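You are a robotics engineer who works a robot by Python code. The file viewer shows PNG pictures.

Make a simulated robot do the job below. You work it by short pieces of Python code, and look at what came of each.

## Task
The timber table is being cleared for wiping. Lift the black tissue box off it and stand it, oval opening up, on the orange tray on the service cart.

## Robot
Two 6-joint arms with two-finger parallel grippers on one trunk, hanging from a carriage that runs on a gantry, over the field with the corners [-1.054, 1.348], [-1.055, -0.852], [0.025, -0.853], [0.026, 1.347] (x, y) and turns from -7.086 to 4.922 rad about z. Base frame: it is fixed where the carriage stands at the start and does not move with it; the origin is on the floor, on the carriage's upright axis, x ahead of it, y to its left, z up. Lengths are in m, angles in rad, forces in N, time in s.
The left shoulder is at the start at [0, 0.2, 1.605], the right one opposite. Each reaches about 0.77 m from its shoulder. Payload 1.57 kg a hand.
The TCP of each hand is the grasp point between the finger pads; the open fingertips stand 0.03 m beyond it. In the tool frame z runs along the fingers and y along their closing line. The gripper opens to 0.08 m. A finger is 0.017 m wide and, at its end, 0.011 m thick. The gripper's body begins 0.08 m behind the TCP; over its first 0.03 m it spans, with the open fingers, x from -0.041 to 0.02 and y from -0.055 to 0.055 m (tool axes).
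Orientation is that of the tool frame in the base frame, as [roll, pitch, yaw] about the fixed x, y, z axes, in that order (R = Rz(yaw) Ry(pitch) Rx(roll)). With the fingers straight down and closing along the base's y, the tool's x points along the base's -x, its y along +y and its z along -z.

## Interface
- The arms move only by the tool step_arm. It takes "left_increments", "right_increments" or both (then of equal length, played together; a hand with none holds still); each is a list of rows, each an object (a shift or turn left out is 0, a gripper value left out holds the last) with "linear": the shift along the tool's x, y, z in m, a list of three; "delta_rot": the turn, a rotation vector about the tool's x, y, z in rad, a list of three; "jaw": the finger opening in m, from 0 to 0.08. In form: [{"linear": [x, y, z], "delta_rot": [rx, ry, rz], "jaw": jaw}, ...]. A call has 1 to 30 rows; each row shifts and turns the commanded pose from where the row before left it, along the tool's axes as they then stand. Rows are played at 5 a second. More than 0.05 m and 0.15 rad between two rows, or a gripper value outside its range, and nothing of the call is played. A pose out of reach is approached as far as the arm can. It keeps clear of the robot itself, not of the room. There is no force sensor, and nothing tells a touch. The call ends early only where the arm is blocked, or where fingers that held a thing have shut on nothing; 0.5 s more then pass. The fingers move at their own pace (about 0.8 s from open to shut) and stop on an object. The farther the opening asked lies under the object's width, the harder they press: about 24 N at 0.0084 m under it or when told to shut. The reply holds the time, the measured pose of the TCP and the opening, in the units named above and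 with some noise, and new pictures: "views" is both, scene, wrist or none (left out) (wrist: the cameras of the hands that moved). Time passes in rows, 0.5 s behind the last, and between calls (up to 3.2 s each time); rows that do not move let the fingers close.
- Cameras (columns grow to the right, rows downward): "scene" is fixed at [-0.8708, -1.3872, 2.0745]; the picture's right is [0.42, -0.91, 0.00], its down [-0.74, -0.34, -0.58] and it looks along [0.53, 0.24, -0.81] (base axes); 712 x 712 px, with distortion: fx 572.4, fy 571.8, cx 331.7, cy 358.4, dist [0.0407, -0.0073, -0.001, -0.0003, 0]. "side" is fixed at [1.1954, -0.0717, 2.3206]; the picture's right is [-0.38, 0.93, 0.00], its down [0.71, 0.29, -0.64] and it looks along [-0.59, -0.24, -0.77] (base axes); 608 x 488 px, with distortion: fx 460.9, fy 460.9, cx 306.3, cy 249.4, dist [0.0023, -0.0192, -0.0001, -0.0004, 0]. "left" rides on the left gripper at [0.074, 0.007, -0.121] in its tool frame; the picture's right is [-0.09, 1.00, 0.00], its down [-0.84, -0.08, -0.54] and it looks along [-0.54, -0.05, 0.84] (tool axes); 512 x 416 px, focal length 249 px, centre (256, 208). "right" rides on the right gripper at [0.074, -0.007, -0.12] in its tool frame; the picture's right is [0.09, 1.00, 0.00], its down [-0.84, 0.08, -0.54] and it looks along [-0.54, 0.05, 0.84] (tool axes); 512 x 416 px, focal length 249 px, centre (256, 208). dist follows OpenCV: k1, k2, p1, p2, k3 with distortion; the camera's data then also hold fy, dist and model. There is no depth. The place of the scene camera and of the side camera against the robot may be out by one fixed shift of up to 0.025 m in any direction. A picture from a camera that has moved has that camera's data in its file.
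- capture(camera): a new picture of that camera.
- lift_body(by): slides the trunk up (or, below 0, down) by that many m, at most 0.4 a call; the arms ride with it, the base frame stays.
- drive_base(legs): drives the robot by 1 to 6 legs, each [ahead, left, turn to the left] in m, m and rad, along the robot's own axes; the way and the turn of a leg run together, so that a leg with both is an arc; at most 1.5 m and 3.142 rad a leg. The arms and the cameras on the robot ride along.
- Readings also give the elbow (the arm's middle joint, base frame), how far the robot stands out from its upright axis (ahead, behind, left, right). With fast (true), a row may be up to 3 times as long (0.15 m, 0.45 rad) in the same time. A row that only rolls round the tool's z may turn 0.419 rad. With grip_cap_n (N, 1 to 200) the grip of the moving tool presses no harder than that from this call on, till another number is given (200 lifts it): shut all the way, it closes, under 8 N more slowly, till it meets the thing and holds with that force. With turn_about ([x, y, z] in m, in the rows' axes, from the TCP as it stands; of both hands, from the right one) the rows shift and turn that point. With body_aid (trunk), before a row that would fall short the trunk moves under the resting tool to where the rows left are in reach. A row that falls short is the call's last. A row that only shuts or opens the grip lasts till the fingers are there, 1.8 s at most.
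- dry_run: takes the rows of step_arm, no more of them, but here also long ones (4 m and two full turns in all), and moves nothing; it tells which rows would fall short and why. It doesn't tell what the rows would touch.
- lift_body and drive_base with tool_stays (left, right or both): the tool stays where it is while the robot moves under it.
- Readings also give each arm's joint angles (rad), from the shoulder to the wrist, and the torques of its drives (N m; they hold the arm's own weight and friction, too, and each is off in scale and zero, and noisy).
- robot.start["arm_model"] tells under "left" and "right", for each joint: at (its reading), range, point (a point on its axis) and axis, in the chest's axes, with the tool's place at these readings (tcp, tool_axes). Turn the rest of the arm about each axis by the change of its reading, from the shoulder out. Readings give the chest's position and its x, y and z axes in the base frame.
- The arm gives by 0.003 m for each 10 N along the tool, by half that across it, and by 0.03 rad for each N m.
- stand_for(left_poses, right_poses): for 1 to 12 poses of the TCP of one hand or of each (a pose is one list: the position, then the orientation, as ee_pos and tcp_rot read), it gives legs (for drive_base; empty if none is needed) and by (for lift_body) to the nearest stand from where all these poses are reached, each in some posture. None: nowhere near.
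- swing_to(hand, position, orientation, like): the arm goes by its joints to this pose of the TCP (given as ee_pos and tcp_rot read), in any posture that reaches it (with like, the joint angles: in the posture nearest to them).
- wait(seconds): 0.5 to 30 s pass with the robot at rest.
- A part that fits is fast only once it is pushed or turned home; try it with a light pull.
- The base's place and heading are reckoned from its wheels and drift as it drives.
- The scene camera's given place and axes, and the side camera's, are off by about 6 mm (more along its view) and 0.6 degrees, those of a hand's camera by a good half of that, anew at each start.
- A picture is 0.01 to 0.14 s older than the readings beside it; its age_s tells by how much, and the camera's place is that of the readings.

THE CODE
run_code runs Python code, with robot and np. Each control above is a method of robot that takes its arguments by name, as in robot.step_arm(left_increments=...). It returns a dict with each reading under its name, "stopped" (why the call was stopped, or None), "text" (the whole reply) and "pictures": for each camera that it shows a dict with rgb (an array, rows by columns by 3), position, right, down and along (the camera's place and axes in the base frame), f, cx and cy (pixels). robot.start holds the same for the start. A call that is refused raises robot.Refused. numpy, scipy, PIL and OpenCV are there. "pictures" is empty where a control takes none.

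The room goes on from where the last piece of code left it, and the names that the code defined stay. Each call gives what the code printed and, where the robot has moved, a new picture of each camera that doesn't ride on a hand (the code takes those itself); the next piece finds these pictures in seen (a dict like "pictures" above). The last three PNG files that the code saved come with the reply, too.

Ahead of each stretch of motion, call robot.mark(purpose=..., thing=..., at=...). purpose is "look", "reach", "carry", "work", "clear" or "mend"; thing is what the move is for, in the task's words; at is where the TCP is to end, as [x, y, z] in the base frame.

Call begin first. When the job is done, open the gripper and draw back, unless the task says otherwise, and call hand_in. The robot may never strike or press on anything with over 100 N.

Request:
begin()

```text
The code runs in /workdir/runs/start0.
time_s: 0.0
left_ee_pos: [0.2292, 0.2004, 0.9312]
left_tcp_rot: [3.142, 0.502, -3.141]
left_grip_width: 0.0802
left_joint angles: [0.0, -0.243, 0.0, 1.131, -0.002, -0.387, 0.002]
left_joint torques: [0.12, 1.69, -0.02, 3.03, -0.02, 0.35, -0.02]
left_elbow: [-0.0398, 0.2002, 1.3029]
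right_ee_pos: [0.2777, -0.19, 0.9322]
right_tcp_rot: [3.141, -0.002, 3.141]
right_grip_width: 0.0801
right_joint angles: [-0.033, 0.237, 0.0, 0.723, 0.0, -0.96, 0.035]
right_joint torques: [0.92, 6.87, 0.28, 2.19, -0.06, 0.1, -0.01]
right_elbow: [0.1054, -0.194, 1.3166]
trunk travel left (down, up): [-0.604, 0.032]
robot x, y, heading: [0.0011, 0.0011, 0.0]
stands out: [0.318, 0.103, 0.263, 0.265]
chest position: [-0.0004, -0.0001, 1.6042]
chest axes: [[1.0, 0.0, 0.0], [0.0, 1.0, 0.0], [0.0, 0.0, 1.0]]
at 0 s; pictures: scene, side
```

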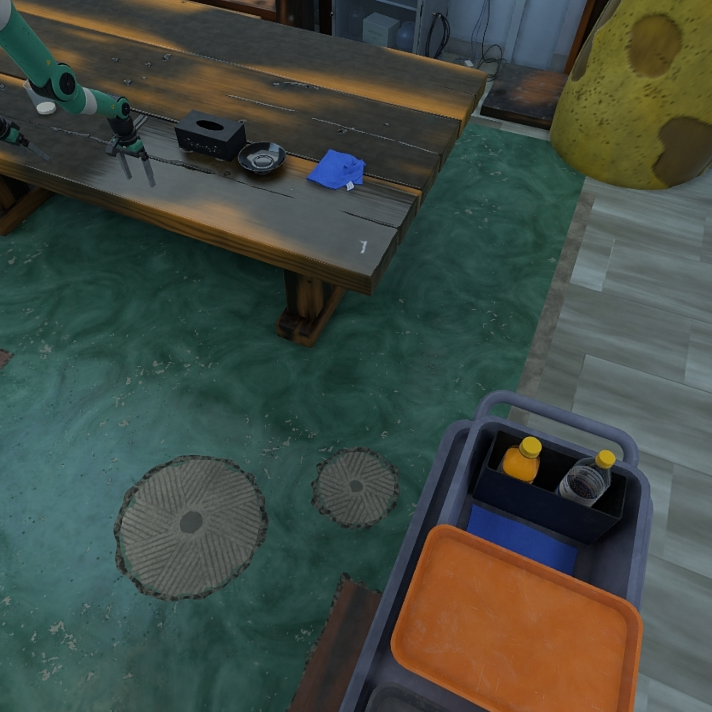

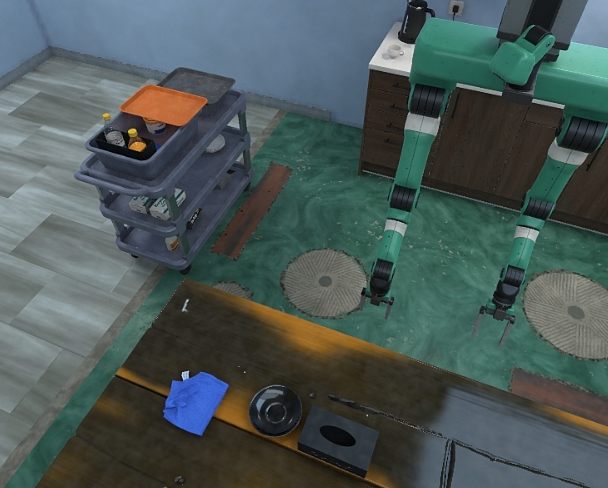

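```python
import numpy as np, cv2, json
from PIL import Image
s=robot.start
print({k:(v if k not in('pictures','text') else None) for k,v in s.items()})
P={}
for c in ['scene','side','left','right']:
    r=robot.capture(camera=c)
    P[c]=r['pictures'][c]
    print(c,{k:v for k,v in P[c].items() if k!='rgb'})
def crop(img,x0,y0,x1,y1,k,name,g=1.0):
    a=img[y0:y1,x0:x1].astype(float)/255
    a=(a**g*255).astype(np.uint8)
    a=cv2.resize(a,None,fx=k,fy=k,interpolation=cv2.INTER_CUBIC)
    Image.fromarray(a).save(name)
crop(P['scene']['rgb'],160,90,300,190,7,'a.png',0.6)
crop(P['side']['rgb'],240,378,390,488,7,'b.png',0.6)
Image.fromarray(np.hstack([P['left']['rgb'],P['right']['rgb']])).save('c.png')
```

```text
{'stopped': None, 'text': None, 'time_s': 0.0, 'left_ee_pos': [0.2292, 0.2004, 0.9312], 'left_tcp_rot': [3.142, 0.502, -3.141], 'left_grip_width': 0.0802, 'left_joint angles': [0.0, -0.243, 0.0, 1.131, -0.002, -0.387, 0.002], 'left_joint torques': [0.12, 1.69, -0.02, 3.03, -0.02, 0.35, -0.02], 'left_elbow': [-0.0398, 0.2002, 1.3029], 'right_ee_pos': [0.2777, -0.19, 0.9322], 'right_tcp_rot': [3.141, -0.002, 3.141], 'right_grip_width': 0.0801, 'right_joint angles': [-0.033, 0.237, 0.0, 0.723, 0.0, -0.96, 0.035], 'right_joint torques': [0.92, 6.87, 0.28, 2.19, -0.06, 0.1, -0.01], 'right_elbow': [0.1054, -0.194, 1.3166], 'trunk travel left (down, up)': [-0.604, 0.032], 'robot x, y, heading': [0.0011, 0.0011, 0.0], 'stands out': [0.318, 0.103, 0.263, 0.265], 'chest position': [-0.0004, -0.0001, 1.6042], 'chest axes': [[1.0, 0.0, 0.0], [0.0, 1.0, 0.0], [0.0, 0.0, 1.0]], 'pictures': None, 'arm_model': {'left': {'at': [0.00017, -0.24208, 0.0, 1.1301, -0.0014, -0.38799, 0.00157], 'range': [[-1.8675, 1.8675], [-1.15192, 2.16421], [0.0, 0.0], [0.03491, 2.56563], [-2.86234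, 2.86234], [-0.95993, 2.00713], [-3.00197, 3.00197]], 'point': [[0.0, 0.1996, 0.0952], [0.0, 0.1996, 0.0], [-0.0218, 0.1996, -0.0882], [-0.0402, 0.1996, -0.3021], [-0.0029, 0.1996, -0.3755], [0.1212, 0.1996, -0.4763], [0.1547, 0.1996, -0.5377]], 'axis': [[0.0, 0.0, 1.0], [0.0002, -1.0, 0.0], [0.0, 0.0, 0.0], [0.0002, -1.0, 0.0], [-0.7759, -0.0001, 0.6309], [-0.0008, -1.0, -0.0011], [-0.4795, -0.0006, 0.8775]], 'slides': [False, False, False, False, False, False, False], 'tcp': [0.2291, 0.1997, -0.6738], 'tool_axes': [[-0.8775, -0.0003, -0.4795], [-0.0005, 1.0, 0.0004], [0.4795, 0.0006, -0.8775]]}, 'right': {'at': [-0.03386, 0.23806, 0.0, 0.72204, -0.00017, -0.95993, 0.03403], 'range': [[-1.8675, 1.8675], [-1.15192, 2.16421], [0.0, 0.0], [0.03491, 2.56563], [-2.86234, 2.86234], [-0.95993, 2.00713], [-3.00197, 3.00197]], 'point': [[0.0, -0.1996, 0.0952], [0.0, -0.1996, 0.0], [0.0214, -0.1988, -0.0883], [0.1038, -0.196, -0.2865], [0.1463, -0.1946, -0.357], [0.2772, -0.1902, -0.4487], [0.2772, -0.1902, -0.5187]], 'axis': [[0.0, 0.0, -1.0], [0.0339, -0.9994, 0.0], [0.0, 0.0, 0.0], [0.0339, -0.9994, 0.0], [0.8187, 0.0278, -0.5735], [0.034, -0.9994, 0.0001], [0.0001, -0.0001, -1.0]], 'slides': [False, False, False, False, False, False, False], 'tcp': [0.2772, -0.1902, -0.6737], 'tool_axes': [[-1.0, 0.0, -0.0001], [0.0, 1.0, -0.0001], [0.0001, -0.0001, -1.0]]}}}
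scene {'position': array([-0.8708, -1.3872,  2.0745]), 'right': array([ 0.4187, -0.9081,  0.    ]), 'down': array([-0.7392, -0.3408, -0.581 ]), 'along': array([ 0.5276,  0.2432, -0.8139]), 'f': 572.4, 'cx': 331.7, 'cy': 358.4, 'fy': 571.8, 'dist': array([ 0.0407, -0.0073, -0.001 , -0.0003,  0.    ]), 'model': 'radial', 'age_s': 0.106}
side {'position': array([ 1.1954, -0.0717,  2.3206]), 'right': array([-0.3791,  0.9254,  0.    ]), 'down': array([ 0.7115,  0.2915, -0.6394]), 'along': array([-0.5917, -0.2424, -0.7689]), 'f': 460.9, 'cx': 306.3, 'cy': 249.4, 'fy': 460.9, 'dist': array([ 0.0023, -0.0192, -0.0001, -0.0004,  0.    ]), 'model': 'radial', 'age_s': 0.083}
left {'position': array([0.1059, 0.207 , 1.0013]), 'right': array([0.0805, 0.9958, 0.0449]), 'down': array([ 0.4735, -0.0778,  0.8773]), 'along': array([ 0.877 , -0.0494, -0.4779]), 'f': 248.6, 'cx': 256.0, 'cy': 208.0, 'age_s': 0.044}
right {'position': array([ 0.2056, -0.1958,  1.0527]), 'right': array([-9.180e-02,  9.958e-01, -1.000e-04]), 'down': array([0.8367, 0.0772, 0.5422]), 'along': array([ 0.54  ,  0.0496, -0.8402]), 'f': 248.6, 'cx': 256.0, 'cy': 208.0, 'age_s': 0.047}
at 0 s; pictures: a.png, b.png, c.png
```

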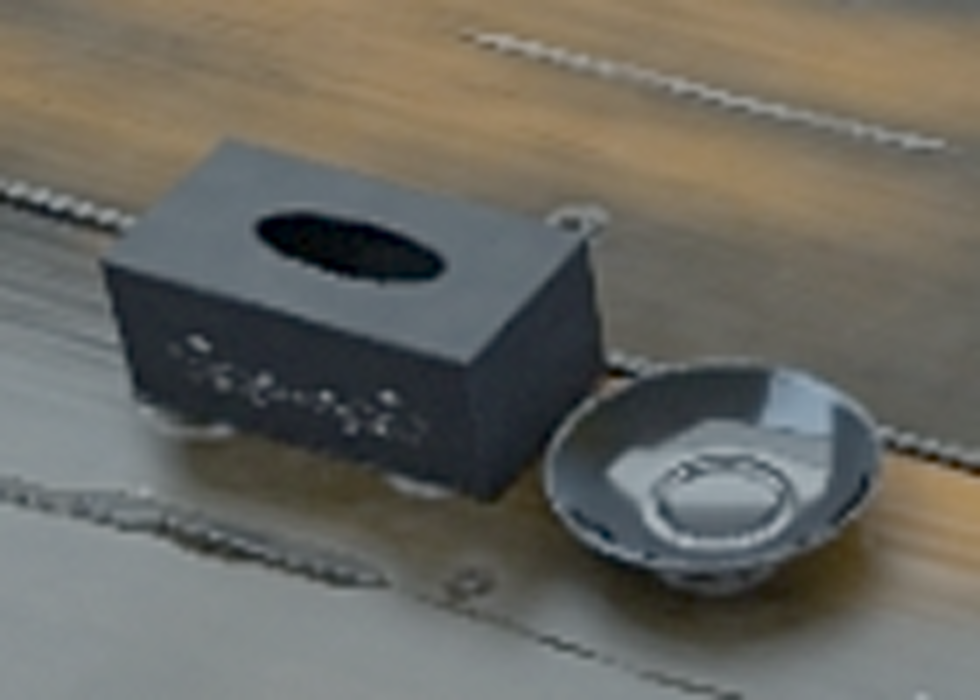

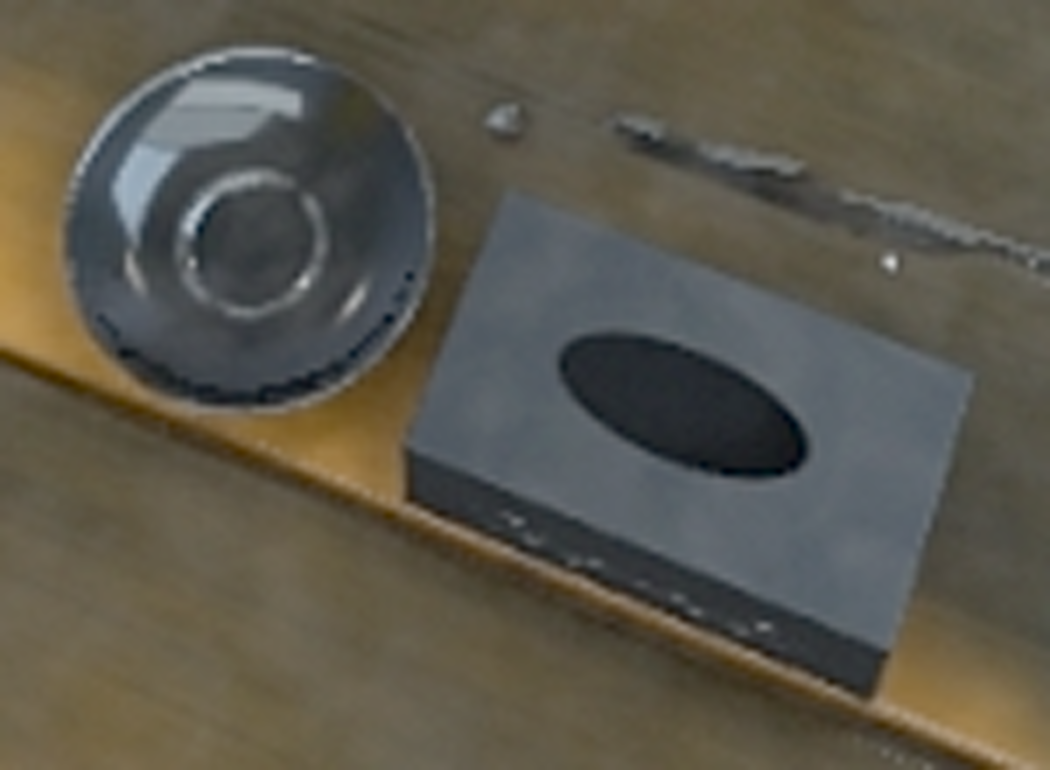

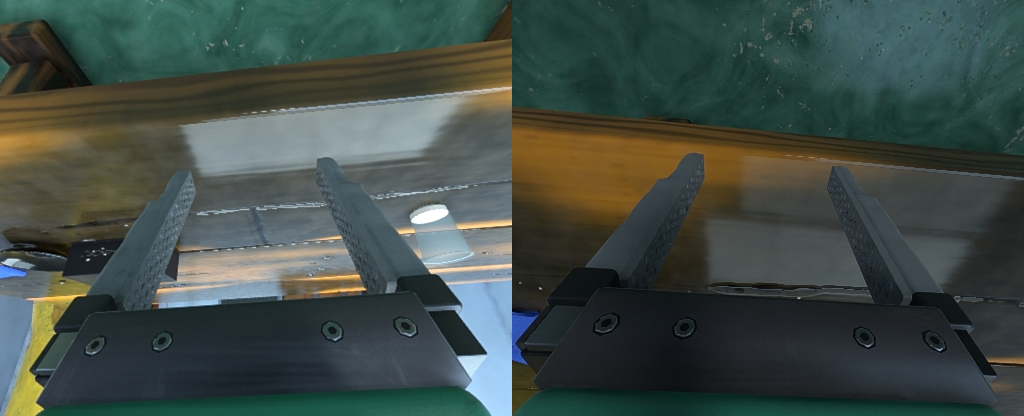

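```python
def ray(p,u,v):
    K=np.array([[p['f'],0,p['cx']],[0,p.get('fy',p['f']),p['cy']],[0,0,1]])
    d=np.array(p.get('dist',np.zeros(5)),float)
    x,y=cv2.undistortPoints(np.array([[[u,v]]],float),K,d)[0,0]
    r=x*np.array(p['right'])+y*np.array(p['down'])+np.array(p['along'])
    return np.array(p['position']),r/np.linalg.norm(r)
def tri(*rs):
    A=np.zeros((3,3));b=np.zeros(3)
    for o,d in rs:
        M=np.eye(3)-np.outer(d,d);A+=M;b+=M@o
    x=np.linalg.solve(A,b)
    return x,[np.linalg.norm(np.cross(x-o,d)) for o,d in rs]
def onz(r,z):
    o,d=r;return o+d*(z-o[2])/d[2]
def proj(p,X):
    X=np.atleast_2d(X)-np.array(p['position'])
    c=np.stack([X@p['right'],X@p['down'],X@p['along']],1)
    K=np.array([[p['f'],0,p['cx']],[0,p.get('fy',p['f']),p['cy']],[0,0,1]])
    return cv2.projectPoints(c,np.zeros(3),np.zeros(3),K,np.array(p.get('dist',np.zeros(5)),float))[0][:,0]
def un(x0,y0,k,u,v): return x0+(u+.5)/k-.5,y0+(v+.5)/k-.5
np.set_printoptions(precision=4,suppress=True)
pairs={'-x+y':((103,260),(975,375)),'+x+y':((228,140),(889,652)),'+x-y':((587,234),(405,447)),'-x-y':((468,364),(512,190)),'b+x-y':((605,372),(407,500)),
'ov+y':((256,228),(806,455)),'ov-y':((445,267),(560,358)),'knot':((467,583),(505,120)),'bowl':((713,468),(250,229))}
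for k,(a,b) in pairs.items():
    print(k,*tri(ray(P['scene'],*un(160,90,7,*a)),ray(P['side'],*un(240,378,7,*b))))
crop(P['scene']['rgb'],340,380,712,712,3,'a.png',0.8)
crop(P['side']['rgb'],70,55,260,205,6,'b.png',0.8)
crop(P['left']['rgb'][::-1,::-1],300,90,512,230,5,'c.png',0.7)
```

```text
-x+y [ 0.6527 -0.0436  0.8282] [np.float64(0.001422389460456325), np.float64(0.0014223894604564172)]
+x+y [ 0.778 -0.043  0.827] [np.float64(0.003052667419404942), np.float64(0.0030526674194050482)]
+x-y [ 0.7794 -0.268   0.832 ] [np.float64(0.003719382402821498), np.float64(0.0037193824028213993)]
-x-y [ 0.6533 -0.2681  0.8311] [np.float64(0.002704169806468069), np.float64(0.0027041698064682166)]
b+x-y [ 0.7783 -0.2684  0.7508] [np.float64(0.004080098106177542), np.float64(0.004080098106177444)]
ov+y [ 0.7137 -0.1019  0.8276] [np.float64(0.0033138266072647036), np.float64(0.0033138266072648063)]
ov-y [ 0.7176 -0.2179  0.8347] [np.float64(0.0037389882834960877), np.float64(0.003738988283496056)]
knot [ 0.59   -0.2934  0.7486] [np.float64(0.005343626261316131), np.float64(0.005343626261315734)]
bowl [ 0.698  -0.3834  0.7762] [np.float64(0.004823837918853066), np.float64(0.004823837918853346)]
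at 0 s; pictures: a.png, b.png, c.png
```

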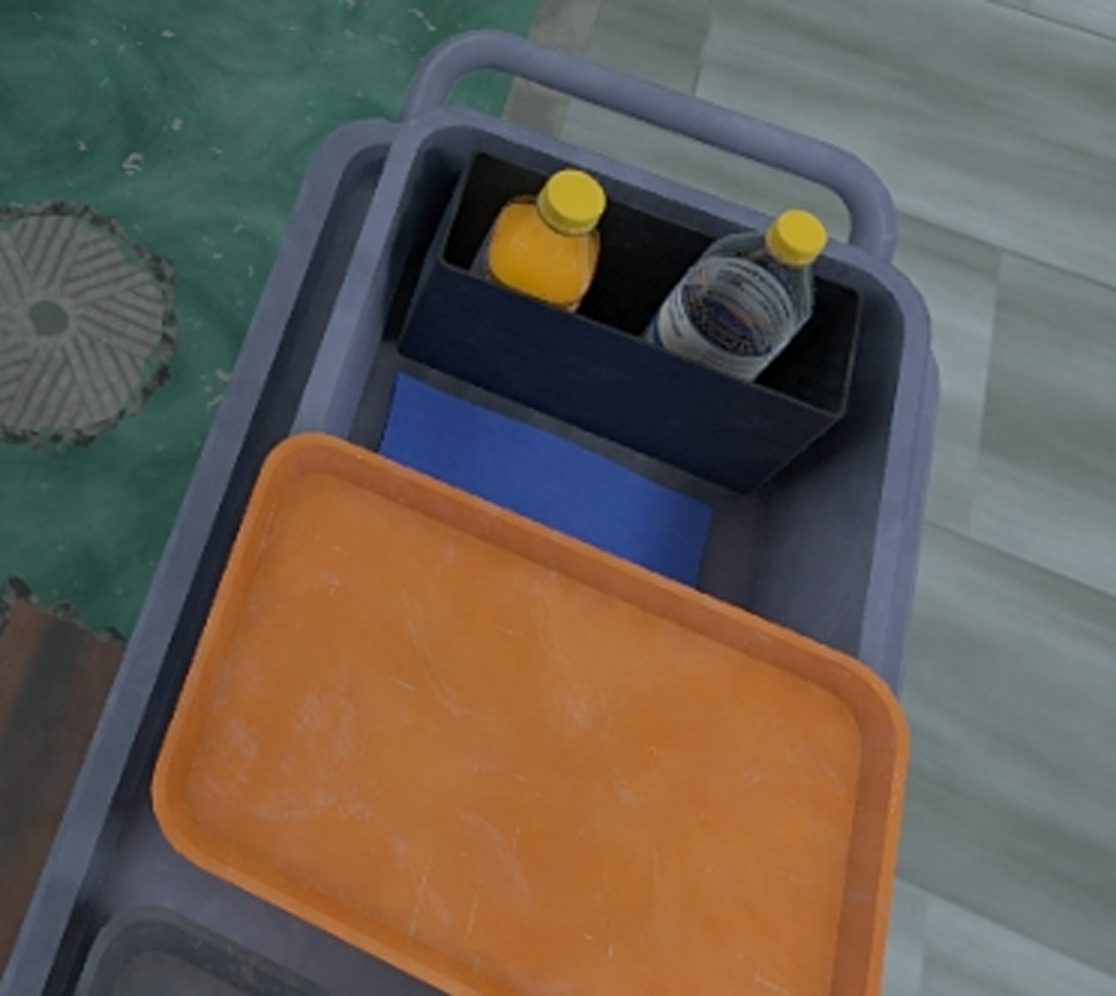

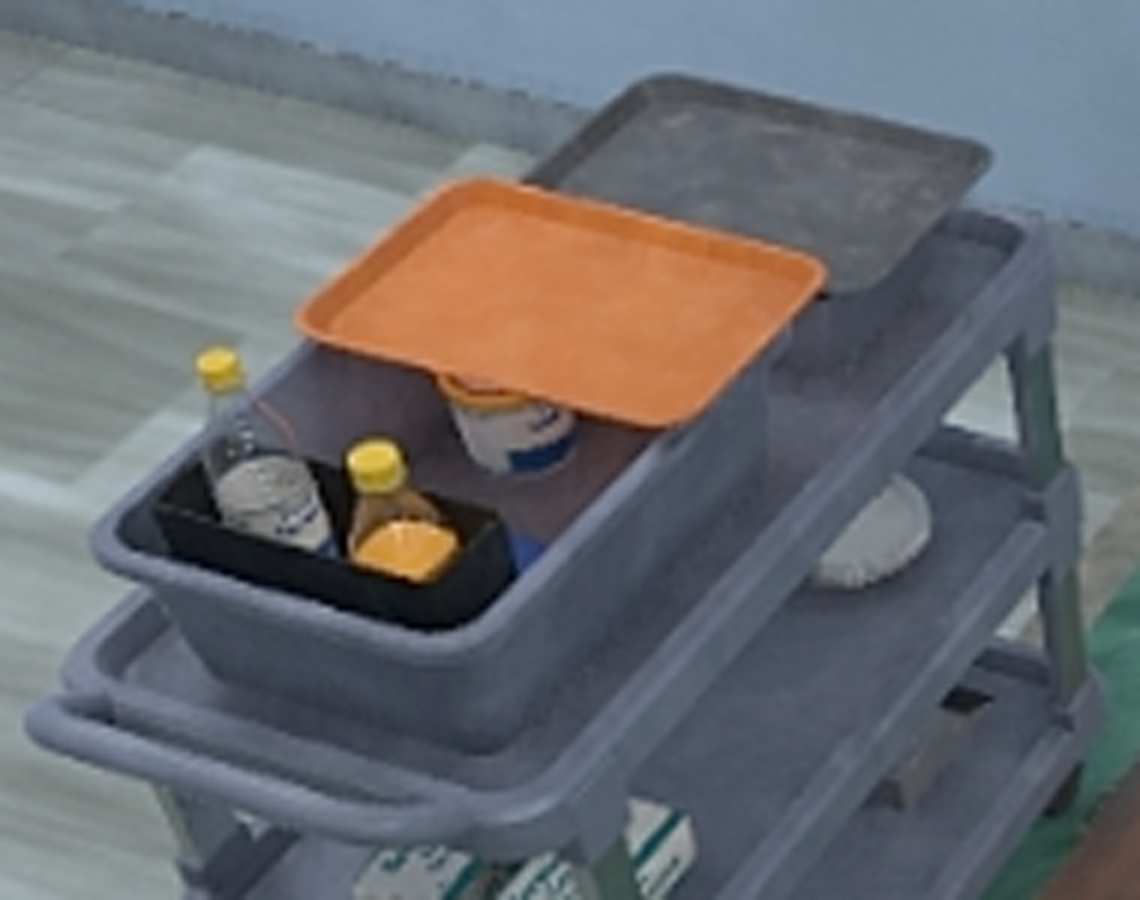

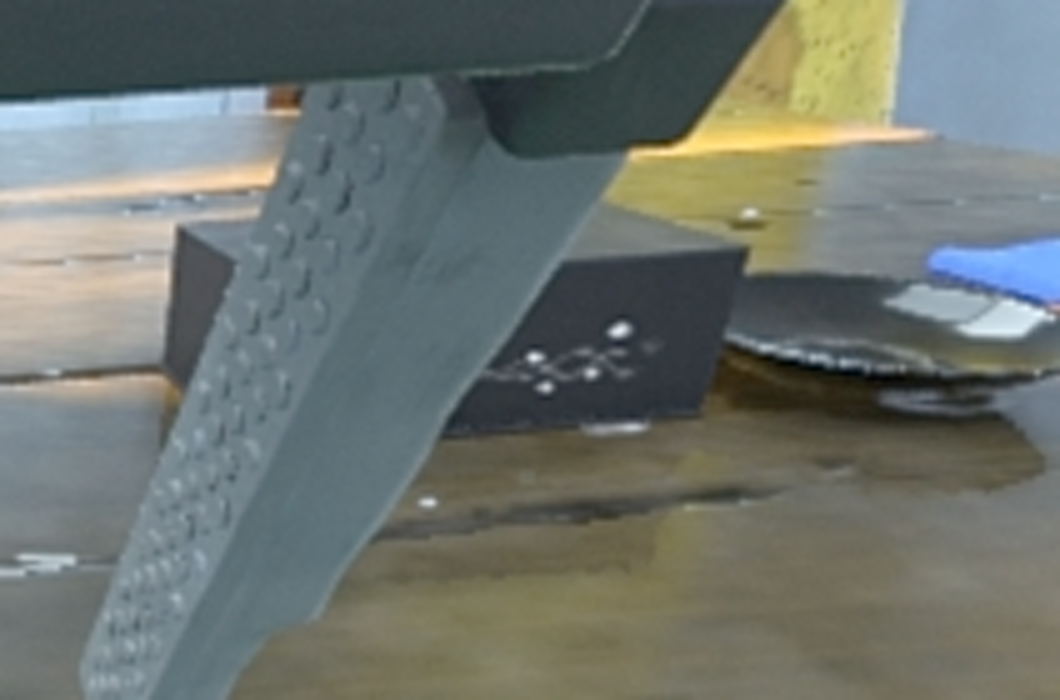

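```python
from scipy.spatial.transform import Rotation as Rot, Slerp
from scipy.optimize import least_squares
pairs={'cap1':((574,195),(375,458)),'cap2':((798,232),(218,361)),'t+x+y':((285,440),(675,427)),'t+x-y':((893,688),(297,322)),'t-x+y':((160,828),(827,268))}
for k,(a,b) in pairs.items():
    print(k,*tri(ray(P['scene'],*un(340,380,3,*a)),ray(P['side'],*un(70,55,6,*b))))
def orange(img,seed):
    h=cv2.cvtColor(img,cv2.COLOR_RGB2HSV)
    m=((h[...,0]>5)&(h[...,0]<17)&(h[...,1]>110)&(h[...,2]>90)).astype(np.uint8)
    n,l=cv2.connectedComponents(m);m=(l==l[seed[1],seed[0]]).astype(np.uint8)
    return max(cv2.findContours(m,cv2.RETR_EXTERNAL,cv2.CHAIN_APPROX_NONE)[0],key=len)[:,0]
c1=orange(P['scene']['rgb'],(520,620));c2=orange(P['side']['rgb'],(165,103))
for z in [0.95,1.0,1.02,1.04,1.06,1.1]:
    a=np.array([onz(ray(P['scene'],*p),z)[:2] for p in c1[::3]],np.float32)
    b=np.array([onz(ray(P['side'],*p),z)[:2] for p in c2],np.float32)
    print(z,np.round(np.hstack(cv2.minAreaRect(a)),3),np.round(np.hstack(cv2.minAreaRect(b)),3))
# ortho of box top
def ortho(p,z,x0,x1,y0,y1,res=0.0005,g=0.6):
    xs=np.arange(x1,x0,-res);ys=np.arange(y1,y0,-res)
    X,Y=np.meshgrid(xs,ys,indexing='ij')
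    uv=proj(p,np.stack([X.ravel(),Y.ravel(),np.full(X.size,z)],1)).reshape(*X.shape,2).astype(np.float32)
    a=cv2.remap(p['rgb'],uv[...,0],uv[...,1],cv2.INTER_CUBIC)
    return ((a/255.)**g*255).astype(np.uint8)
Image.fromarray(np.vstack([ortho(P[c],0.83,0.62,0.82,-0.35,0.0) for c in('side','scene')])).save('a.png')
# fingertips overlay
def pose(r,h): return np.array(r[h+'_ee_pos']),Rot.from_euler('xyz',r[h+'_tcp_rot']).as_matrix()
for c,box,name in (('scene',(0,100,180,200),'b.png'),('side',(350,260,530,360),'c.png')):
    k=6
    a=cv2.resize(P[c]['rgb'][box[1]:box[3],box[0]:box[2]],None,fx=k,fy=k,interpolation=cv2.INTER_CUBIC)
    a=((a/255.)**.7*255).astype(np.uint8)
    for h in('left','right'):
        p,R=pose(s,h)
        for sg in(-1,1):
            uv=proj(P[c],p+R@[0,sg*0.045,0.03])[0]
            cv2.circle(a,(int((uv[0]-box[0]+.5)*k),int((uv[1]-box[1]+.5)*k)),3,(255,0,0),-1)
    Image.fromarray(a).save(name)
```

```text
cap1 [-0.1937 -1.5366  0.9905] [np.float64(0.0022258928381526464), np.float64(0.0022258928381523324)]
cap2 [-0.1939 -1.6662  1.0465] [np.float64(0.0025306264199496144), np.float64(0.0025306264199500463)]
t+x+y [-0.4116 -1.4131  0.9105] [np.float64(0.0036602094034698072), np.float64(0.003660209403469262)]
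t+x-y [-0.4064 -1.8004  0.9206] [np.float64(2.3983178652746013e-05), np.float64(2.3983178652495904e-05)]
t-x+y [-0.6706 -1.4179  0.9112] [np.float64(0.0007656961975441026), np.float64(0.000765696197544166)]
0.95 [-0.549 -1.602  0.275  0.402  0.49 ] [-0.479 -1.572  0.403  0.309 89.863]
1.0 [-0.563 -1.593  0.263  0.384  0.49 ] [-0.418 -1.518  0.388  0.298 89.863]
1.02 [-0.569 -1.589  0.258  0.377  0.49 ] [-0.393 -1.496  0.382  0.294 89.863]
1.04 [-0.574 -1.585  0.253  0.369  0.49 ] [-0.369 -1.474  0.376  0.289 89.863]
1.06 [-0.58  -1.581  0.248  0.362  0.49 ] [-0.345 -1.452  0.37   0.285 89.863]
1.1 [-0.592 -1.574  0.238  0.348  0.49 ] [-0.296 -1.408  0.358  0.276 89.863]
at 0 s; pictures: a.png, b.png, c.png
```

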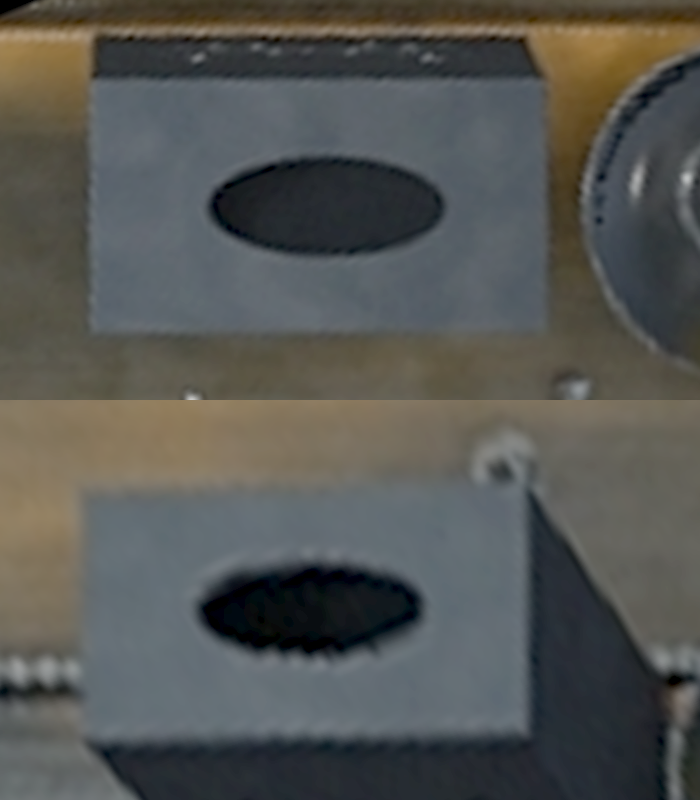

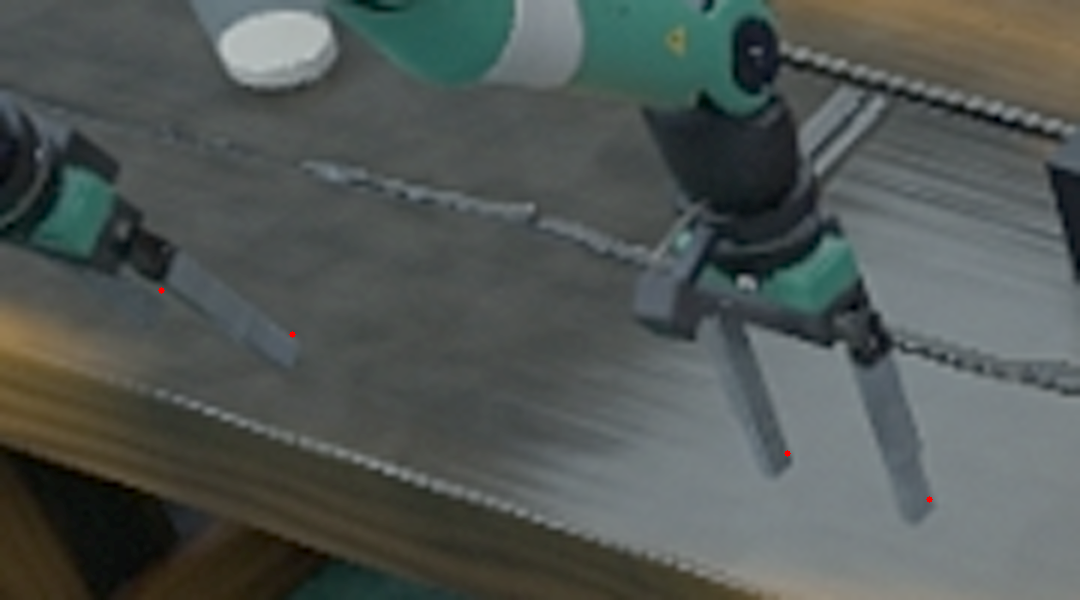

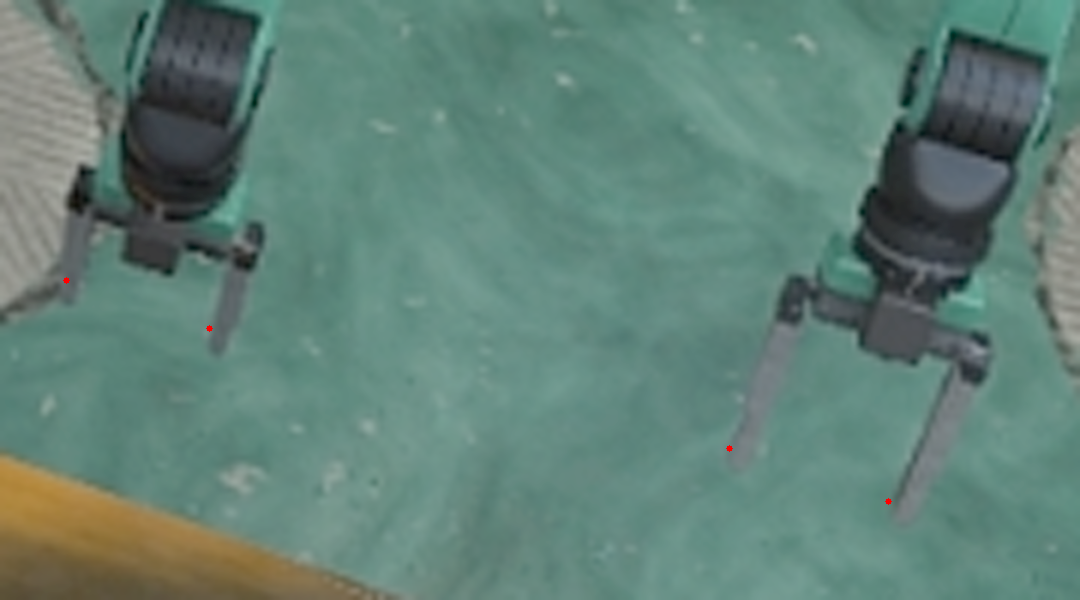

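```python
tips={('right',-1):((918,518),(68,300)),('right',1):((777,471),(216,350)),('left',-1):((290,358),(738,468)),('left',1):((155,320),(902,521))}
offs=[]
for (h,sg),(a,b) in tips.items():
    p,R=pose(s,h);t=p+R@[0,sg*0.044,0.03]
    x,e=tri(ray(P['scene'],*un(0,100,6,*a)),ray(P['side'],*un(350,260,6,*b)))
    print(h,sg,t-x,e);offs.append(t-x)
off=np.mean(offs,0);print(off)
# check with left hand camera
def unl(u,v):
    a,b=un(300,90,5,u,v);return 511-a,415-b
for X,uv in (([0.6527,-0.0436,0.8282],None),([0.778,-0.043,0.827],(178,226)),([0.6533,-0.2681,0.8311],(748,247)),([0.6533,-0.2681,0.75],(700,415)),([0.778,-0.043,0.75],(163,368))):
    print(proj(P['left'],np.array(X)+off),uv and unl(*uv))
def Rdown(yaw): return Rot.from_euler('z',yaw).as_matrix()@np.diag([-1.,1,-1])
def eul(R): return Rot.from_matrix(R).as_euler('xyz').tolist()
for yaw in (np.pi/2,-np.pi/2):
    r=robot.stand_for(right_poses=[[0.67,-0.155,z]+eul(Rdown(yaw)) for z in(0.80,0.9,1.03)])
    print(r['text'])
    r=robot.stand_for(right_poses=[[-0.54,-1.6,z]+eul(Rdown(yaw)) for z in(0.95,1.05)])
    print(r['text'])
```

```text
right -1 [-0.0006 -0.006   0.0153] [np.float64(0.003771469379103314), np.float64(0.0037714693791033914)]
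right 1 [-0.0008 -0.0103  0.0157] [np.float64(0.002772061823179442), np.float64(0.0027720618231792914)]
left -1 [ 0.0008 -0.009   0.0177] [np.float64(8.22857101577971e-05), np.float64(8.228571015765939e-05)]
left 1 [ 0.0034 -0.0144  0.0204] [np.float64(0.0003881707229548721), np.float64(0.0003881707229549548)]
[ 0.0007 -0.0099  0.0173]
[[158.5926 270.5612]] None
[[178.3584 281.7237]] (175.8, 280.2)
[[ 64.1941 278.1863]] (61.80000000000001, 276.0)
[[ 74.7845 245.0819]] (71.39999999999998, 242.4)
[[181.1534 254.4312]] (178.8, 251.8)
legs: None
by: None
legs: None
by: None
legs: None
by: None
legs: None
by: None
at 0 s; pictures: scene, side
```

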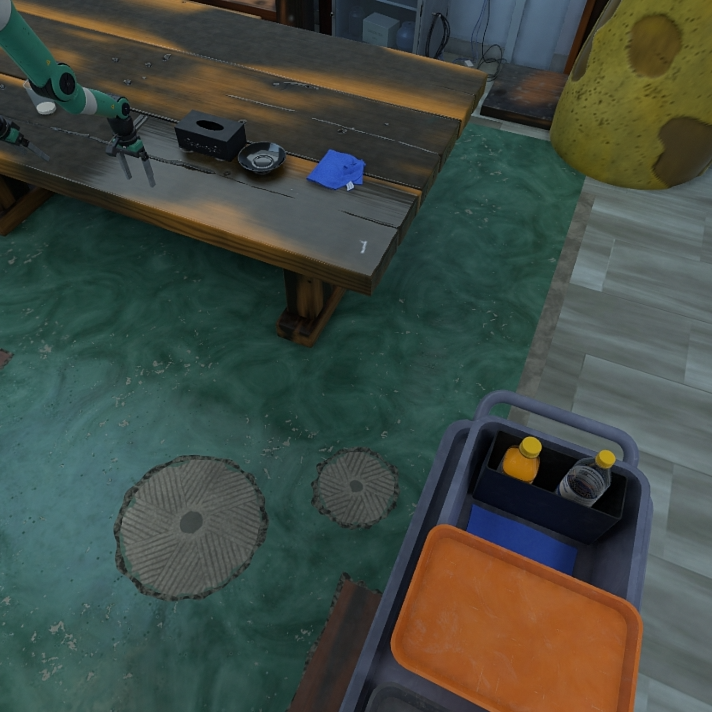

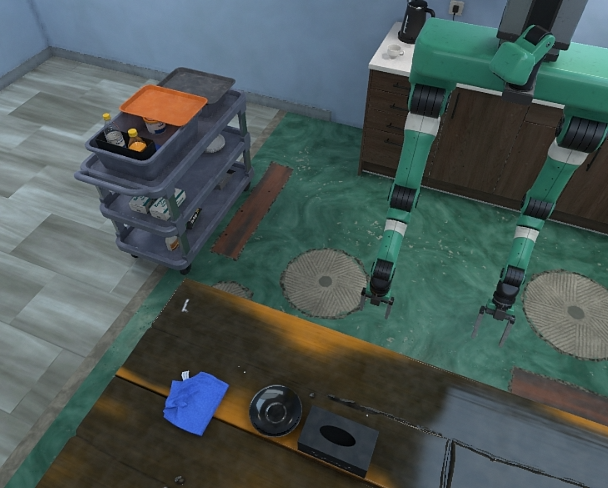

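```python
M=s['arm_model']['right']
rng=np.array(M['range'])
def fk(q,full=False):
    T=np.eye(4);pts=[]
    for i in range(7):
        a=np.array(M['axis'][i]);p=np.array(M['point'][i])
        pts.append(T[:3,:3]@p+T[:3,3])
        if i==2: continue
        R=Rot.from_rotvec(a/np.linalg.norm(a)*(q[i]-M['at'][i])).as_matrix()
        A=np.eye(4);A[:3,:3]=R;A[:3,3]=p-R@p;T=T@A
    out=T[:3,:3]@M['tcp']+T[:3,3],T[:3,:3]@np.array(M['tool_axes']).T
    return (*out,np.array(pts)) if full else out
def Rz(a): return Rot.from_euler('z',a).as_matrix()
idx=[0,1,3,4,5,6]
def ik(p,R,stand,q0):
    bx,by,h,z=stand
    pc=Rz(h).T@(np.array(p)-[bx,by,z]);Rc=Rz(h).T@R
    def f(x):
        q=np.zeros(7);q[idx]=x;a,b=fk(q)
        return np.r_[a-pc,0.3*Rot.from_matrix(b@Rc.T).as_rotvec()]
    r=least_squares(f,np.clip(np.array(q0)[idx],rng[idx,0]+1e-3,rng[idx,1]-1e-3),bounds=(rng[idx,0],rng[idx,1]))
    q=np.zeros(7);q[idx]=r.x
    return q,round(float(np.linalg.norm(r.fun)),4)
def Rg(th,yaw=0):
    z=np.array([0,-np.sin(th),-np.cos(th)]);x=np.array([0,-np.cos(th),np.sin(th)])
    return Rz(yaw)@np.stack([x,np.cross(z,x),z],1)
print('table edge',onz(ray(P['side'],186,279),0.749)+off,onz(ray(P['side'],500,391),0.749)+off)
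for th in(0.6,0.7):
  for h in(1.0,1.2):
    for zc in(1.24,1.28):
      for z in(0.838,0.93):
        best=min((ik([0.673,-0.172,z],Rg(th),(0.022,0,h,zc),[1,0.8,0,0.8,sg*2.5,1.4,q7]) for sg in(1,-1) for q7 in(-1.5,1.5)),key=lambda t:t[1])
        print(th,h,zc,z,*best)
qg=best[0]
for th in(0.6,0.7):
  for bx in(-0.72,-0.76,-0.8):
    for zc in(1.36,1.42):
      for z in(0.99,1.05):
        print('place',th,bx,zc,z,*ik([-0.583,-1.61,z],Rg(th),(bx,-0.848,0,zc),qg))
```

```text
table edge [ 0.3286 -0.9841  0.7663] [0.3296 0.3037 0.7663]
0.6 1.0 1.24 0.838 [0.8707 0.8801 0.     0.6239 2.5472 1.5882 1.7154] 0.0
0.6 1.0 1.24 0.93 [0.8707 0.8745 0.     1.0254 2.5051 1.913  1.484 ] 0.0
0.6 1.0 1.28 0.838 [0.8719 0.9753 0.     0.2509 2.5326 1.3454 1.8719] 0.0067
0.6 1.0 1.28 0.93 [0.8707 0.8514 0.     0.9035 2.5298 1.7952 1.5723] 0.0
0.6 1.2 1.24 0.838 [1.1414 0.7392 0.     0.9097 2.5395 1.6683 1.5751] 0.0
0.6 1.2 1.24 0.93 [1.1414 0.7851 0.     1.21   2.4897 1.9497 1.3668] 0.0
0.6 1.2 1.28 0.838 [1.1414 0.7834 0.     0.6503 2.5405 1.4906 1.6968] 0.0
0.6 1.2 1.28 0.93 [1.1414 0.7496 0.     1.1088 2.517  1.8398 1.4526] 0.0
0.7 1.0 1.24 0.838 [0.8345 0.9632 0.     0.3855 2.4513 1.5058 1.8396] 0.0
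0.7 1.0 1.24 0.93 [0.8345 0.8767 0.     0.9627 2.411  1.881  1.519 ] 0.0
0.7 1.0 1.28 0.838 [0.8368 0.955  0.     0.2509 2.4423 1.3681 1.9295] 0.0138
0.7 1.0 1.28 0.93 [0.8345 0.866  0.     0.8161 2.4376 1.7624 1.6257] 0.0
0.7 1.2 1.24 0.838 [1.1031 0.7548 0.     0.8214 2.4437 1.6372 1.6417] 0.0
0.7 1.2 1.24 0.93 [1.1031 0.7764 0.     1.1683 2.3923 1.9149 1.3932] 0.0
0.7 1.2 1.28 0.838 [1.1031 0.8489 0.     0.4525 2.4367 1.4267 1.8188] 0.0
0.7 1.2 1.28 0.93 [1.1031 0.7486 0.     1.0531 2.421  1.8087 1.4933] 0.0
place 0.6 -0.72 1.36 0.99 [1.2214 0.7076 0.     1.0848 2.8623 1.23   0.3869] 0.0214
place 0.6 -0.72 1.36 1.05 [1.2142 0.7526 0.     1.2569 2.8623 1.4428 0.3345] 0.0244
place 0.6 -0.72 1.42 0.99 [1.2382 0.7274 0.     0.7945 2.8623 0.9635 0.4394] 0.0138
place 0.6 -0.72 1.42 1.05 [1.2214 0.7076 0.     1.0848 2.8623 1.23   0.3869] 0.0214
place 0.6 -0.76 1.36 0.99 [1.1636 0.7674 0.     0.9774 2.8623 1.1958 0.4463] 0.0106
place 0.6 -0.76 1.36 1.05 [1.1559 0.8048 0.     1.1574 2.8623 1.4081 0.3949] 0.0142
place 0.6 -0.76 1.42 0.99 [1.1814 0.7975 0.     0.671  2.8623 0.923  0.4979] 0.0018
place 0.6 -0.76 1.42 1.05 [1.1636 0.7674 0.     0.9774 2.8623 1.1958 0.4463] 0.0106
place 0.6 -0.8 1.36 0.99 [1.1086 0.8471 0.     0.828  2.8608 1.1409 0.5098] 0.0
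place 0.6 -0.8 1.36 1.05 [1.1003 0.8734 0.     1.0235 2.8623 1.3573 0.4581] 0.0043
place 0.6 -0.8 1.42 0.99 [1.109  0.9949 0.     0.2508 2.7567 0.7312 0.6821] 0.0019
place 0.6 -0.8 1.42 1.05 [1.1086 0.8471 0.     0.828  2.8608 1.1409 0.5098] 0.0
place 0.7 -0.72 1.36 0.99 [1.2278 0.6266 0.     1.1902 2.8623 1.1578 0.3806] 0.0117
place 0.7 -0.72 1.36 1.05 [1.2188 0.6759 0.     1.3549 2.8623 1.3677 0.3312] 0.0155
place 0.7 -0.72 1.42 0.99 [1.2452 0.628  0.     0.9413 2.8623 0.9133 0.4259] 0.004
place 0.7 -0.72 1.42 1.05 [1.2278 0.6266 0.     1.1902 2.8623 1.1578 0.3806] 0.0117
place 0.7 -0.76 1.36 0.99 [1.1699 0.6803 0.     1.1013 2.8608 1.1373 0.4341] 0.0
place 0.7 -0.76 1.36 1.05 [1.1615 0.7247 0.     1.2684 2.8623 1.3434 0.3849] 0.0039
place 0.7 -0.76 1.42 0.99 [1.17   0.7005 0.     0.8084 2.8085 0.8772 0.5312] 0.0
place 0.7 -0.76 1.42 1.05 [1.1699 0.6803 0.     1.1013 2.8608 1.1373 0.4341] 0.0
place 0.7 -0.8 1.36 0.99 [1.0916 0.7605 0.     0.9452 2.7996 1.0887 0.5419] 0.0
place 0.7 -0.8 1.36 1.05 [1.0916 0.7899 0.     1.141  2.8283 1.302  0.4642] 0.0
place 0.7 -0.8 1.42 0.99 [1.0916 0.8314 0.     0.5438 2.7064 0.7821 0.6969] 0.0
place 0.7 -0.8 1.42 1.05 [1.0916 0.7605 0.     0.9452 2.7996 1.0887 0.5419] 0.0
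at 0 s; pictures: none, as the robot has not moved
```

```python
TH=0.65;RG=Rg(TH)
top=0.8296+off[2]
entry=np.array([0.673,-0.167,top])
grasp=entry+0.01*RG[:,2];pre=grasp-0.095*RG[:,2]
print(grasp,pre)
def show(r):
    print('stopped:',r['stopped'])
    for k in('time_s','right_ee_pos','right_tcp_rot','right_grip_width','right_joint angles','right_joint torques','left_ee_pos','robot x, y, heading','chest position'): print(k,r.get(k))
robot.mark(purpose='reach',thing='black tissue box',at=grasp.tolist())
r=robot.drive_base(legs=[[0.02,-0.01,1.15]]);show(r)
st=(*r['robot x, y, heading'],r['chest position'][2])
DZ=0.34
q,e=ik(pre+[0,0,DZ],RG,st,qg);print(q,e)
print(ik(grasp+[0,0,DZ],RG,st,qg))
q0=np.array(r['right_joint angles'])
for t in np.linspace(0,1,11):
    p,R=fk(q0+(q-q0)*t);print(Rz(st[2])@p+[st[0],st[1],st[3]])
```

```text
[ 0.673  -0.1731  0.8389] [ 0.673  -0.1156  0.9146]
stopped: None
time_s 3.4
right_ee_pos [0.306, 0.1788, 0.931]
right_tcp_rot [3.14, -0.001, -1.986]
right_grip_width 0.0801
right_joint angles [-0.033, 0.237, 0.0, 0.723, 0.0, -0.96, 0.035]
right_joint torques [1.1, 6.53, 0.19, 2.28, 0.0, 0.1, -0.03]
left_ee_pos [-0.0703, 0.2922, 0.9322]
robot x, y, heading [0.0203, 0.0039, 1.153]
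chest position [0.0198, 0.0026, 1.6048]
[0.9484 0.814  0.     0.9509 2.4777 1.8485 1.6146] 0.0
(array([1.0679, 0.8128, 0.    , 0.6316, 2.4934, 1.5215, 1.715 ]), 0.0)
[0.3067 0.1797 0.931 ]
[0.352  0.2823 0.9701]
[0.435  0.3523 1.0404]
[0.5406 0.3699 1.1255]
[0.6459 0.3297 1.2064]
[0.7291 0.2431 1.267 ]
[0.7761 0.1331 1.2982]
[0.7841 0.0264 1.3008]
[ 0.7609 -0.0554  1.2845]
[ 0.7195 -0.1019  1.264 ]
[ 0.673  -0.1156  1.2546]
at 3 s; pictures: scene, side
```

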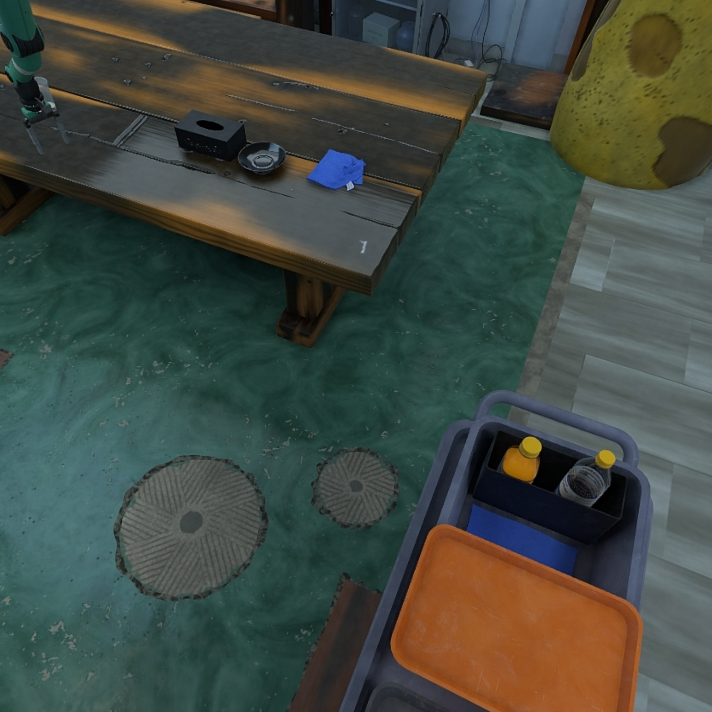

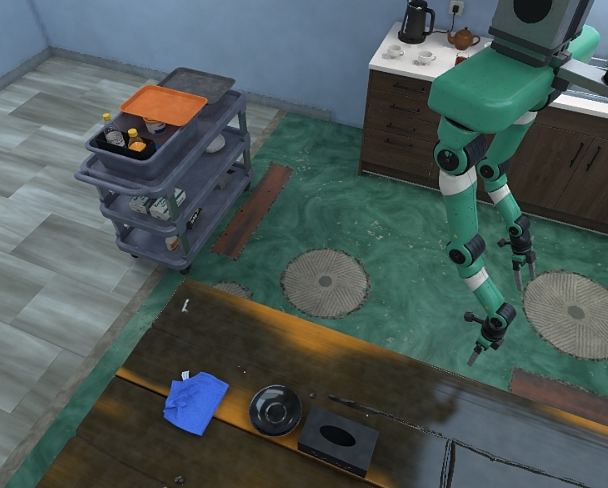

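```python
jar=tri(ray(P['scene'],46,108),ray(P['left'],429,213));print('jar',jar)
if jar[0][1]>0.45:
    try:
        r=robot.swing_to(hand='right',position=(pre+[0,0,DZ]).tolist(),orientation=eul(RG),like=q.tolist());show(r)
        W1=robot.capture(camera='right')['pictures']['right']
        crop(W1['rgb'],0,0,512,416,2,'a.png',0.7)
    except robot.Refused as e: print('refused',e)
```

```text
jar (array([0.6142, 0.5519, 0.768 ]), [np.float64(0.0023521427462868637), np.float64(0.002352142746286781)])
stopped: None
time_s 8.1
right_ee_pos [0.6753, -0.1153, 1.2544]
right_tcp_rot [-3.137, -0.648, -1.575]
right_grip_width 0.0801
right_joint angles [0.949, 0.815, 0.0, 0.951, 2.478, 1.848, 1.618]
right_joint torques [1.33, 13.45, 0.25, 2.9, -0.57, 0.18, 0.04]
left_ee_pos [-0.0704, 0.2922, 0.9322]
robot x, y, heading [0.0203, 0.0039, 1.153]
chest position [0.0198, 0.0026, 1.6048]
at 8 s; pictures: scene, side, a.png
```

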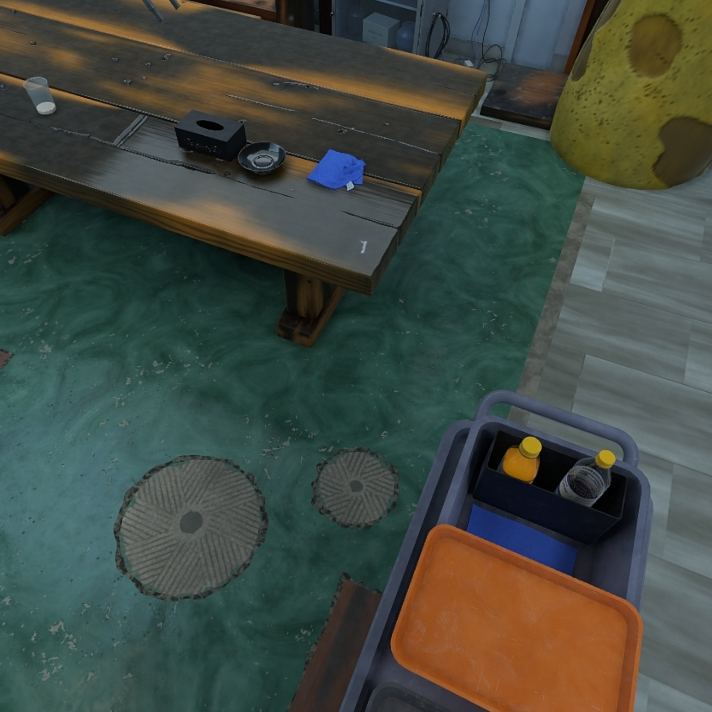

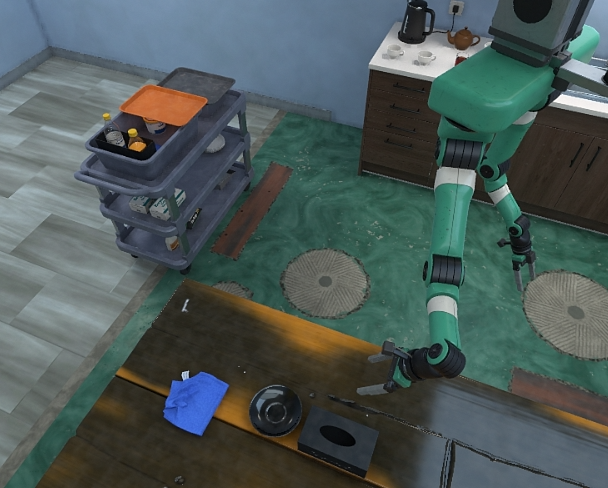

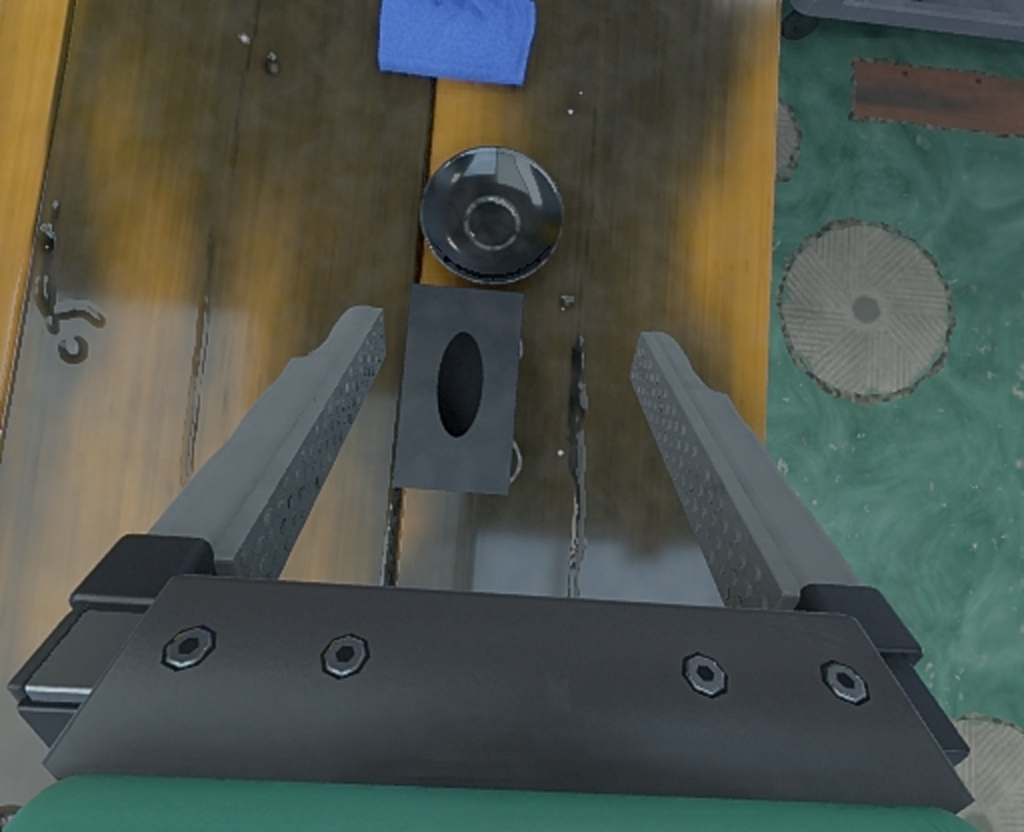

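```python
cw1=[(413,284),(523,294),(508,494),(393,486)]
for uv in cw1: print(onz(ray(W1,*un(0,0,2,*uv)),top))
r=robot.lift_body(by=-DZ);show(r)
W2=robot.capture(camera='right')['pictures']['right']
crop(W2['rgb'],0,0,512,416,2,'a.png',0.7)
```

```text
[ 0.7773 -0.2844  0.8469]
[ 0.6533 -0.284   0.8469]
[ 0.6537 -0.0587  0.8469]
[ 0.7791 -0.0587  0.8469]
stopped: None
time_s 12.8
right_ee_pos [0.6727, -0.1147, 0.9152]
right_tcp_rot [-3.139, -0.648, -1.575]
right_grip_width 0.0801
right_joint angles [0.949, 0.813, 0.0, 0.958, 2.478, 1.854, 1.616]
right_joint torques [0.81, 12.94, 0.28, 2.85, -0.59, 0.07, 0.05]
left_ee_pos [-0.0706, 0.2921, 0.5915]
robot x, y, heading [0.0203, 0.0039, 1.153]
chest position [0.0201, 0.0032, 1.2645]
at 13 s; pictures: scene, side, a.png
```

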